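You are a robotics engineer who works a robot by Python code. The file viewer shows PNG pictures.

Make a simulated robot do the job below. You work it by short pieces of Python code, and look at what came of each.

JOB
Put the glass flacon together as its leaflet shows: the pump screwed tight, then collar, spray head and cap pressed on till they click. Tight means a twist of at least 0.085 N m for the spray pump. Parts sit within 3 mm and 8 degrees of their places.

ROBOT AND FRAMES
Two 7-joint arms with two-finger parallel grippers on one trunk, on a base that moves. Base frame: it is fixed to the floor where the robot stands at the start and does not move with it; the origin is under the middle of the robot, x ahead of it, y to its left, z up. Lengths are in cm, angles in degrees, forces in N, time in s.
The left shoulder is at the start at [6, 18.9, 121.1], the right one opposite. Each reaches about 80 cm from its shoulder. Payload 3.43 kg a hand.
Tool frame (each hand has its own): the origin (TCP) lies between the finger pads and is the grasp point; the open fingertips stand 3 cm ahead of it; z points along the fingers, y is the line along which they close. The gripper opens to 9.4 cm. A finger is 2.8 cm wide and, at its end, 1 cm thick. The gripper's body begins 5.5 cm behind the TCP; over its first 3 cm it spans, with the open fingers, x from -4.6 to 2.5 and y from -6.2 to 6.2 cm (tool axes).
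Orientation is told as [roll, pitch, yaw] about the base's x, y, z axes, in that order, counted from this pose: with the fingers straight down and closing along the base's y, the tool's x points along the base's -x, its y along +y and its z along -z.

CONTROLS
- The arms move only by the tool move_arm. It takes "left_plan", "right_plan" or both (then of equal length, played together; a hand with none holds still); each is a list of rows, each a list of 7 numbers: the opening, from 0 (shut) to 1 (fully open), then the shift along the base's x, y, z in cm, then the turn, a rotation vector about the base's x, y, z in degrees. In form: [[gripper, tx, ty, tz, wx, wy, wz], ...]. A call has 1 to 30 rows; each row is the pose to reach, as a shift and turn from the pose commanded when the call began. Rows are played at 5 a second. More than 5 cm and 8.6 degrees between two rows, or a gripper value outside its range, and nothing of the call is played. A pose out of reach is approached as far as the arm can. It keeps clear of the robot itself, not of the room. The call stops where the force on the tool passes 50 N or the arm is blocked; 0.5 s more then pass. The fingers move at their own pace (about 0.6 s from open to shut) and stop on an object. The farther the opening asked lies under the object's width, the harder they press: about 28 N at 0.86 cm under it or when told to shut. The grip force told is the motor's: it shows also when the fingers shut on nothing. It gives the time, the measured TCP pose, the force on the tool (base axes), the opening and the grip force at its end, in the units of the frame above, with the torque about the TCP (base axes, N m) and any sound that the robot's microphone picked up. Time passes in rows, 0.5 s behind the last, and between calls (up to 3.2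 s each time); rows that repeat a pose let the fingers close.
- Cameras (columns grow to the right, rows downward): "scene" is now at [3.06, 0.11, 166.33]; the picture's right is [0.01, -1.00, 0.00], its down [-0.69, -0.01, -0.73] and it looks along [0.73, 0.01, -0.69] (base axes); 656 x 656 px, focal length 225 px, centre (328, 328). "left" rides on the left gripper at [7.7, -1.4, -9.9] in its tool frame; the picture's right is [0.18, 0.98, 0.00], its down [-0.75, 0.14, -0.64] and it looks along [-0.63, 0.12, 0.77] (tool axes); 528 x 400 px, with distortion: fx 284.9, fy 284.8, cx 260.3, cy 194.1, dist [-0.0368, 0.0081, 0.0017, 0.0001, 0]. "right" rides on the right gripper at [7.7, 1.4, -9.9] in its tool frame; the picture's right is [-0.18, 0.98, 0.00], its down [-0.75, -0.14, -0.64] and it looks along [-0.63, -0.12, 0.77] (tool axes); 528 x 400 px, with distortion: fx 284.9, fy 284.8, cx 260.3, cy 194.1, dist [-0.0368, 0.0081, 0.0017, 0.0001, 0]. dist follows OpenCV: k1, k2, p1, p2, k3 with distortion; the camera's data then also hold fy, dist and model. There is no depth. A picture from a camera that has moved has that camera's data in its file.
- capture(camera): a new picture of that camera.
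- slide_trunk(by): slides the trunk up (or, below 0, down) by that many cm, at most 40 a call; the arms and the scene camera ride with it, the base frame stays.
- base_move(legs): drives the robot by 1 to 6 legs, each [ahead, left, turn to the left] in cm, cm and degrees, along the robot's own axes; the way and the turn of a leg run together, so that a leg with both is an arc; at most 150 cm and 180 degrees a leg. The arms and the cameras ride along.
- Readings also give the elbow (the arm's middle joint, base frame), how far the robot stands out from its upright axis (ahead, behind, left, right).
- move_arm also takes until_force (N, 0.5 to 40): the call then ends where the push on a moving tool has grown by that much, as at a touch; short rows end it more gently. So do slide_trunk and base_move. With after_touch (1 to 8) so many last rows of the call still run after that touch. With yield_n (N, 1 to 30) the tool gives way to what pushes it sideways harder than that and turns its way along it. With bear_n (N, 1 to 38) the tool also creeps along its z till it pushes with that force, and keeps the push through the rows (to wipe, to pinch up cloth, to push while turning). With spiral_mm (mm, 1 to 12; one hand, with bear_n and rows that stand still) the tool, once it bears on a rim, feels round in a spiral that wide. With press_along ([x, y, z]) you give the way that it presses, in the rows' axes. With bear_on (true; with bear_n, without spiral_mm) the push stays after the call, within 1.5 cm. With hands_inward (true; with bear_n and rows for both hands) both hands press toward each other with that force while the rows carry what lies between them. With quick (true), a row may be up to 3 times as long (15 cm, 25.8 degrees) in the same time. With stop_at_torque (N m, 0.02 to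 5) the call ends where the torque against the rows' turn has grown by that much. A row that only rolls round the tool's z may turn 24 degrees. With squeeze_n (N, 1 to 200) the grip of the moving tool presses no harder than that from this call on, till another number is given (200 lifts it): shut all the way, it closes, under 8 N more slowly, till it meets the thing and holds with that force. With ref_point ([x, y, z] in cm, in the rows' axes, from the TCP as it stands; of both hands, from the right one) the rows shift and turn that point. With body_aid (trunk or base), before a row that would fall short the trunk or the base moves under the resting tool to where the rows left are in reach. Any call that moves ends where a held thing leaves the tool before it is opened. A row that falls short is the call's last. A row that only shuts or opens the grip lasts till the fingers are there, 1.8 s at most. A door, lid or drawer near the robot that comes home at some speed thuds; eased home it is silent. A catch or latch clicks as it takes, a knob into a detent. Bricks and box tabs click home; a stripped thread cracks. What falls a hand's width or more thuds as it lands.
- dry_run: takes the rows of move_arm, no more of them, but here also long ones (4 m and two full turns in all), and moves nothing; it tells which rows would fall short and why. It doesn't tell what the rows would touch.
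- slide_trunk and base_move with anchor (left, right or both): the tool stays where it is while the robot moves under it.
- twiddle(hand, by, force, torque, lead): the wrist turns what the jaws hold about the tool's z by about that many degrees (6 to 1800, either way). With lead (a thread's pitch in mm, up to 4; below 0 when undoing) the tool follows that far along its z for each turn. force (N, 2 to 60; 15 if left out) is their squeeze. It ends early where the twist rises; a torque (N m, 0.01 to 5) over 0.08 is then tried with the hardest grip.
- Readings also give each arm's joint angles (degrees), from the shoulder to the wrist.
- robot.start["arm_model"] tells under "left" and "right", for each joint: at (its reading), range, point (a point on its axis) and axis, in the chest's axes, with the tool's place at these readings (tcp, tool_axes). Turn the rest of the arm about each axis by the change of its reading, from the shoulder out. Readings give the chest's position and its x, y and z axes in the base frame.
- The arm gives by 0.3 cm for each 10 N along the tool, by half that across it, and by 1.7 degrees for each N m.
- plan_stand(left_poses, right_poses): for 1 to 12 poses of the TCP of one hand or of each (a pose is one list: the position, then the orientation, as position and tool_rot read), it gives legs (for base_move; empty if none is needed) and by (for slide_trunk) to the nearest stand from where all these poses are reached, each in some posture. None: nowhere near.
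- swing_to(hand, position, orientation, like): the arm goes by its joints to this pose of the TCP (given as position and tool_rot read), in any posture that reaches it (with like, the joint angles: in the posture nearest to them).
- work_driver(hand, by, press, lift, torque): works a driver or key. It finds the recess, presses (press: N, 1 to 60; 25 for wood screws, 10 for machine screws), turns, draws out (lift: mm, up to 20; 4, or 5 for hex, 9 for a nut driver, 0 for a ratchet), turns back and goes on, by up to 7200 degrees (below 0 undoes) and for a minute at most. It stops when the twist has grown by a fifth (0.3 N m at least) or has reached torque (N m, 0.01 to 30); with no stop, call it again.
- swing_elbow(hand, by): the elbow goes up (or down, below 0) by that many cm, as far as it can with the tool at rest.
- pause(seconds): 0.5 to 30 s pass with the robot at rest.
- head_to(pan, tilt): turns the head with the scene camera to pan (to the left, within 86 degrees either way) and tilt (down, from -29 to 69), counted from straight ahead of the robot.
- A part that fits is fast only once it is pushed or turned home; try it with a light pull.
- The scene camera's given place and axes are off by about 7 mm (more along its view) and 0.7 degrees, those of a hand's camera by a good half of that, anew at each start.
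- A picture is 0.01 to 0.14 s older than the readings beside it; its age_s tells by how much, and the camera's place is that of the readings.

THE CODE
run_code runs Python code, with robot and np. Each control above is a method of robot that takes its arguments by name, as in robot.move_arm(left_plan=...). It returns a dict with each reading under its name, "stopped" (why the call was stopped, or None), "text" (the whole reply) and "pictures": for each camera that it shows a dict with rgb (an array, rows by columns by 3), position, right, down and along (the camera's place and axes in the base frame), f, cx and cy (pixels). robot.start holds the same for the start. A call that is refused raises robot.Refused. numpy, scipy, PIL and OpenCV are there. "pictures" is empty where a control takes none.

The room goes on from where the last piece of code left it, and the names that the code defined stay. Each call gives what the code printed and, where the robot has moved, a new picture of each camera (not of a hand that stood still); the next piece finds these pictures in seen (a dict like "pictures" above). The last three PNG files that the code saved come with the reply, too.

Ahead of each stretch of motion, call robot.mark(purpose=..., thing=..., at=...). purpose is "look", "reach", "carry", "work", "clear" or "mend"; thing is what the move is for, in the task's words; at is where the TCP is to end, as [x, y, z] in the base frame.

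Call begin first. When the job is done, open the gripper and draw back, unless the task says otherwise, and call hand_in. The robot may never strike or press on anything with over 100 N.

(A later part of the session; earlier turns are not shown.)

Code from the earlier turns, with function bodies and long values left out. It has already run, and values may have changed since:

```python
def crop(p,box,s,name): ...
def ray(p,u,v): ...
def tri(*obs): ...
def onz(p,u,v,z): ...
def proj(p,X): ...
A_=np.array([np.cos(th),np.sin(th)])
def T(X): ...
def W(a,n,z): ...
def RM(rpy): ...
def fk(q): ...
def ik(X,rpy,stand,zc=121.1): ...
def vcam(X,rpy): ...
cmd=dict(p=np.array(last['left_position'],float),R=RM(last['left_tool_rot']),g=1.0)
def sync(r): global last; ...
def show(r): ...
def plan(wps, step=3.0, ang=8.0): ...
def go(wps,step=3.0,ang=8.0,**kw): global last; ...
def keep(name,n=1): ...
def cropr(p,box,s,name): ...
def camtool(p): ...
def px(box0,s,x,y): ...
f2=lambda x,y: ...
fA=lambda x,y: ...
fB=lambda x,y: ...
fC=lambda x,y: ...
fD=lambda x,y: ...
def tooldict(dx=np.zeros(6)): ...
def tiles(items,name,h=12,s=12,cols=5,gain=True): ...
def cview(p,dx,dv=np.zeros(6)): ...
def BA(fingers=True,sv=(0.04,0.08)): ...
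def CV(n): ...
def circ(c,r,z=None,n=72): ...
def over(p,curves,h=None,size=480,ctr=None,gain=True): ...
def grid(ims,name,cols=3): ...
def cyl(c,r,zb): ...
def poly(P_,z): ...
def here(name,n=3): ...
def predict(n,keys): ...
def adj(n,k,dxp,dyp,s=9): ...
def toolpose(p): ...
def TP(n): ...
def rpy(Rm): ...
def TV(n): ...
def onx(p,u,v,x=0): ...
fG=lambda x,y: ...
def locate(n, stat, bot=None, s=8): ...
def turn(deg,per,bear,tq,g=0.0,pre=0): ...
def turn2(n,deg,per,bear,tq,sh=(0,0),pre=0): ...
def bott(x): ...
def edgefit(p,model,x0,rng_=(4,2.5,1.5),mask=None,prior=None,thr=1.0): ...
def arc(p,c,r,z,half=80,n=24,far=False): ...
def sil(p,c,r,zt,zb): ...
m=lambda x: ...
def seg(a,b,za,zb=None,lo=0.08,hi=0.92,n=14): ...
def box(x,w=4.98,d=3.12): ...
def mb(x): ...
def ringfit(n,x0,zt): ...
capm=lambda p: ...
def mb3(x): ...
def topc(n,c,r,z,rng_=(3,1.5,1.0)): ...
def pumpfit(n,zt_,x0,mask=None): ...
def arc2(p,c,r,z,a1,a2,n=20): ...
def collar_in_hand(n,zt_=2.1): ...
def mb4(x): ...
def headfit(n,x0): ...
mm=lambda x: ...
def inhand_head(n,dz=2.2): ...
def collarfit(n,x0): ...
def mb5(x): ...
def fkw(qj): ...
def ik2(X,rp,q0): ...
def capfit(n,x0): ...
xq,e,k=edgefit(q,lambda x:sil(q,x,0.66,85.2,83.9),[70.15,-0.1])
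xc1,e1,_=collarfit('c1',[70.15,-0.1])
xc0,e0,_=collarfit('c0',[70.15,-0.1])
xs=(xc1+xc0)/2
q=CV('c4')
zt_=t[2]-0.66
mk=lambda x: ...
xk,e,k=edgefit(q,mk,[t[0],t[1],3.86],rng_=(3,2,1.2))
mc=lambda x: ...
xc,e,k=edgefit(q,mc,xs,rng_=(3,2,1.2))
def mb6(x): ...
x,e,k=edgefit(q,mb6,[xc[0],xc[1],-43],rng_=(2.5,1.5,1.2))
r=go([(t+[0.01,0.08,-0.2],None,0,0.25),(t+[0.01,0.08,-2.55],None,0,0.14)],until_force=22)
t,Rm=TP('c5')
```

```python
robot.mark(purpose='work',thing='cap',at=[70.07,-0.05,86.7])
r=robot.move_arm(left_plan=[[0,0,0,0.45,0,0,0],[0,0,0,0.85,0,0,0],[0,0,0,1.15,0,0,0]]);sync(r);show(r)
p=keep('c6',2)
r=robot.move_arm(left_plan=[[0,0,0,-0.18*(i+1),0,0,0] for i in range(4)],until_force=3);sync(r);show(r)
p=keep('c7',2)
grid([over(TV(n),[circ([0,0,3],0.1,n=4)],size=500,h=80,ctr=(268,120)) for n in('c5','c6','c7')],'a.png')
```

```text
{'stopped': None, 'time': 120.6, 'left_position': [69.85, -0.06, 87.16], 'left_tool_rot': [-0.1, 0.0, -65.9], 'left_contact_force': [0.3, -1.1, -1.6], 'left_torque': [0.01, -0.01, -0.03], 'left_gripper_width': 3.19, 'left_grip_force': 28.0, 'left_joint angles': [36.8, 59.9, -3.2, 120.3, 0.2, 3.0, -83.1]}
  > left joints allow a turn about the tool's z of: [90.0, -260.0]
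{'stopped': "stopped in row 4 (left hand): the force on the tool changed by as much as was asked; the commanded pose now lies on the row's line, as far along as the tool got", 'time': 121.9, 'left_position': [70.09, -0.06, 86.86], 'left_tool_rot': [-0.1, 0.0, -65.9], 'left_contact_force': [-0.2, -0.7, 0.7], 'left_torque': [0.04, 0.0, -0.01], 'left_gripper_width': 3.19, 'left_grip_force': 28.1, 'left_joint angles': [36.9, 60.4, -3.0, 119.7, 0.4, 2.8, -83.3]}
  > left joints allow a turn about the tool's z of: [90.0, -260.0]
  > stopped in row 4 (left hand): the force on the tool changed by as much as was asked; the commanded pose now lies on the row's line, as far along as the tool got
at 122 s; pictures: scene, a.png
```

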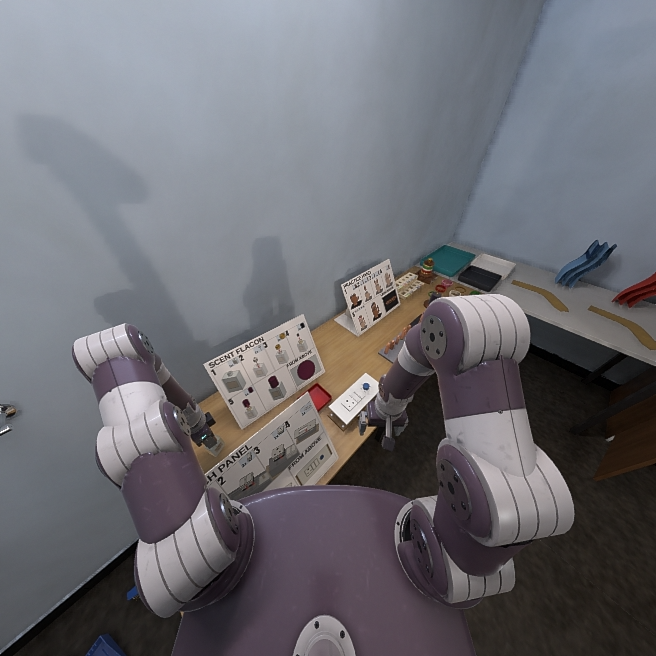

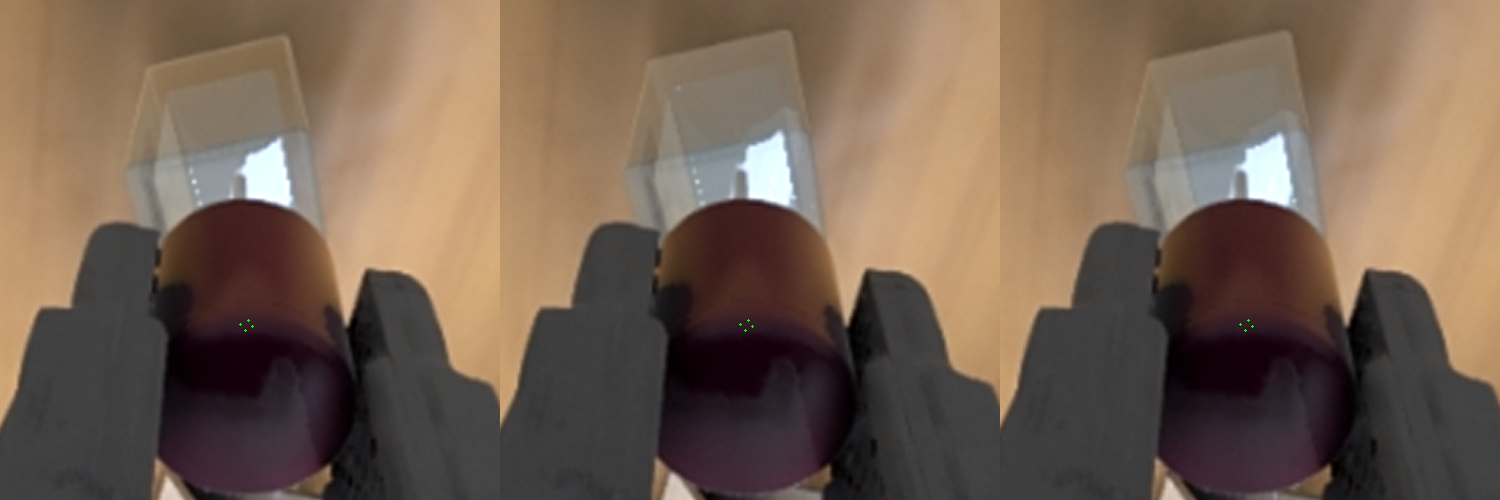

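```python
cmd['p'],cmd['R']=TP('c7');t=cmd['p'].copy();cmd['g']=0
robot.mark(purpose='clear',thing='glass flacon',at=[66.5,8,101])
r=go([(t,None,0.52),(t+[0,0,1.8],None,0.65),(t+[-0.5,1.1,4.2],None,0.8)],step=2.8)
p=keep('c8',3)
r=go([((66.5,8,101),None,1.0)],step=3)
p=keep('c9',3)
ims=[]
for n_ in('c8','c9'):
    q=CV(n_)
    x,e,k=edgefit(q,mb6,[70.02,-0.05,-43],rng_=(3,1.5,1.2));print(n_,'bottle',x.round(2),e)
    mm=lambda y:sil(q,x[:2]+y[2]*A_,1.61,y[0],y[1])
    y,e,k=edgefit(q,mm,[86.05,82.2,0],rng_=(4,2,1.2));print('cap top, bottom, side offset',y.round(2),e)
    ims.append(over(q,mb6(x)+mm(y),size=750))
grid(ims,'a.png')
```

```text
{'stopped': None, 'time': 123.2, 'left_position': [69.5, 0.94, 91.04], 'left_tool_rot': [-0.2, 0.0, -65.9], 'left_contact_force': [-0.1, -0.1, 0.8], 'left_torque': [0.0, 0.0, -0.01], 'left_gripper_width': 7.56, 'left_grip_force': 0.1, 'left_joint angles': [38.8, 53.1, -3.9, 124.0, 0.3, 6.9, -85.1]}
  > left joints allow a turn about the tool's z of: [90.0, -260.0]
{'stopped': None, 'time': 124.6, 'left_position': [66.65, 7.93, 100.96], 'left_tool_rot': [0.1, -0.3, -66.0], 'left_contact_force': [0.5, -0.2, 0.1], 'left_torque': [-0.01, -0.01, -0.01], 'left_gripper_width': 9.38, 'left_grip_force': 0.0, 'left_joint angles': [51.8, 37.9, -8.1, 128.1, 1.2, 22.0, -98.9]}
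  > left joints allow a turn about the tool's z of: [70.0, -270.0]
c8 bottle [ 70.04   0.06 -42.9 ] 0.25
cap top, bottom, side offset [86.15 82.3  -0.05] 0.09
c9 bottle [ 69.96   0.11 -42.51] 0.21
cap top, bottom, side offset [86.12 82.26 -0.02] 0.09
at 125 s; pictures: scene, left, a.png
```

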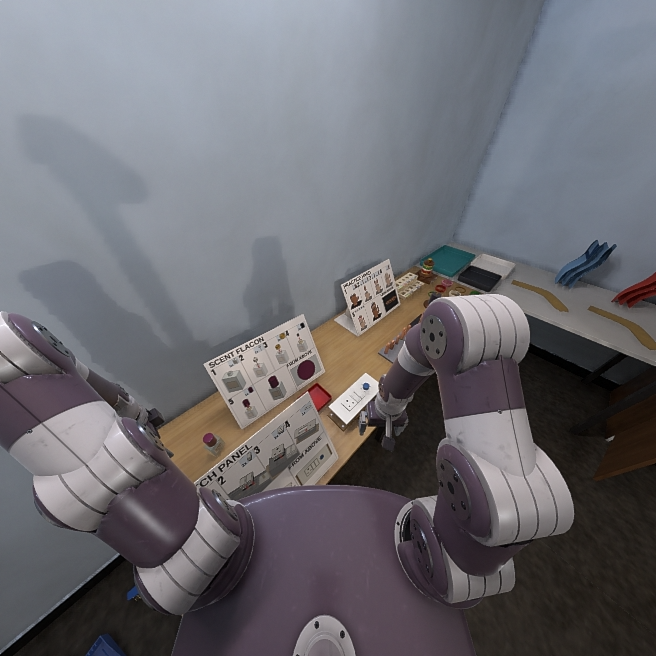

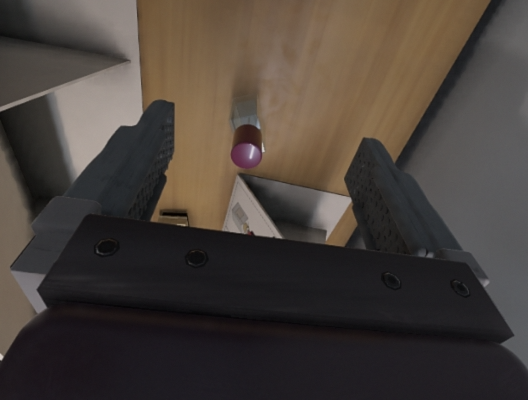

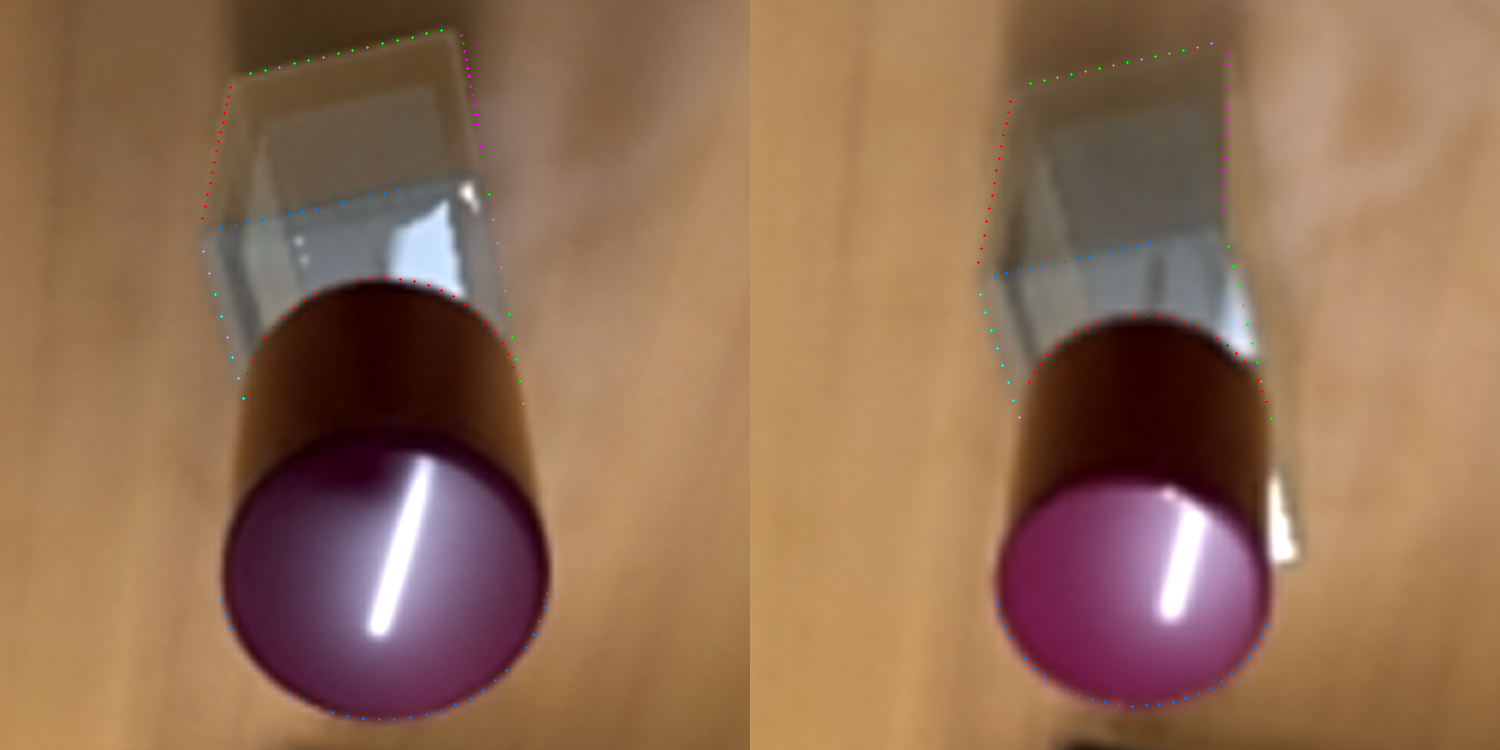

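Request:
hand_in()

```text
Handed in.
```

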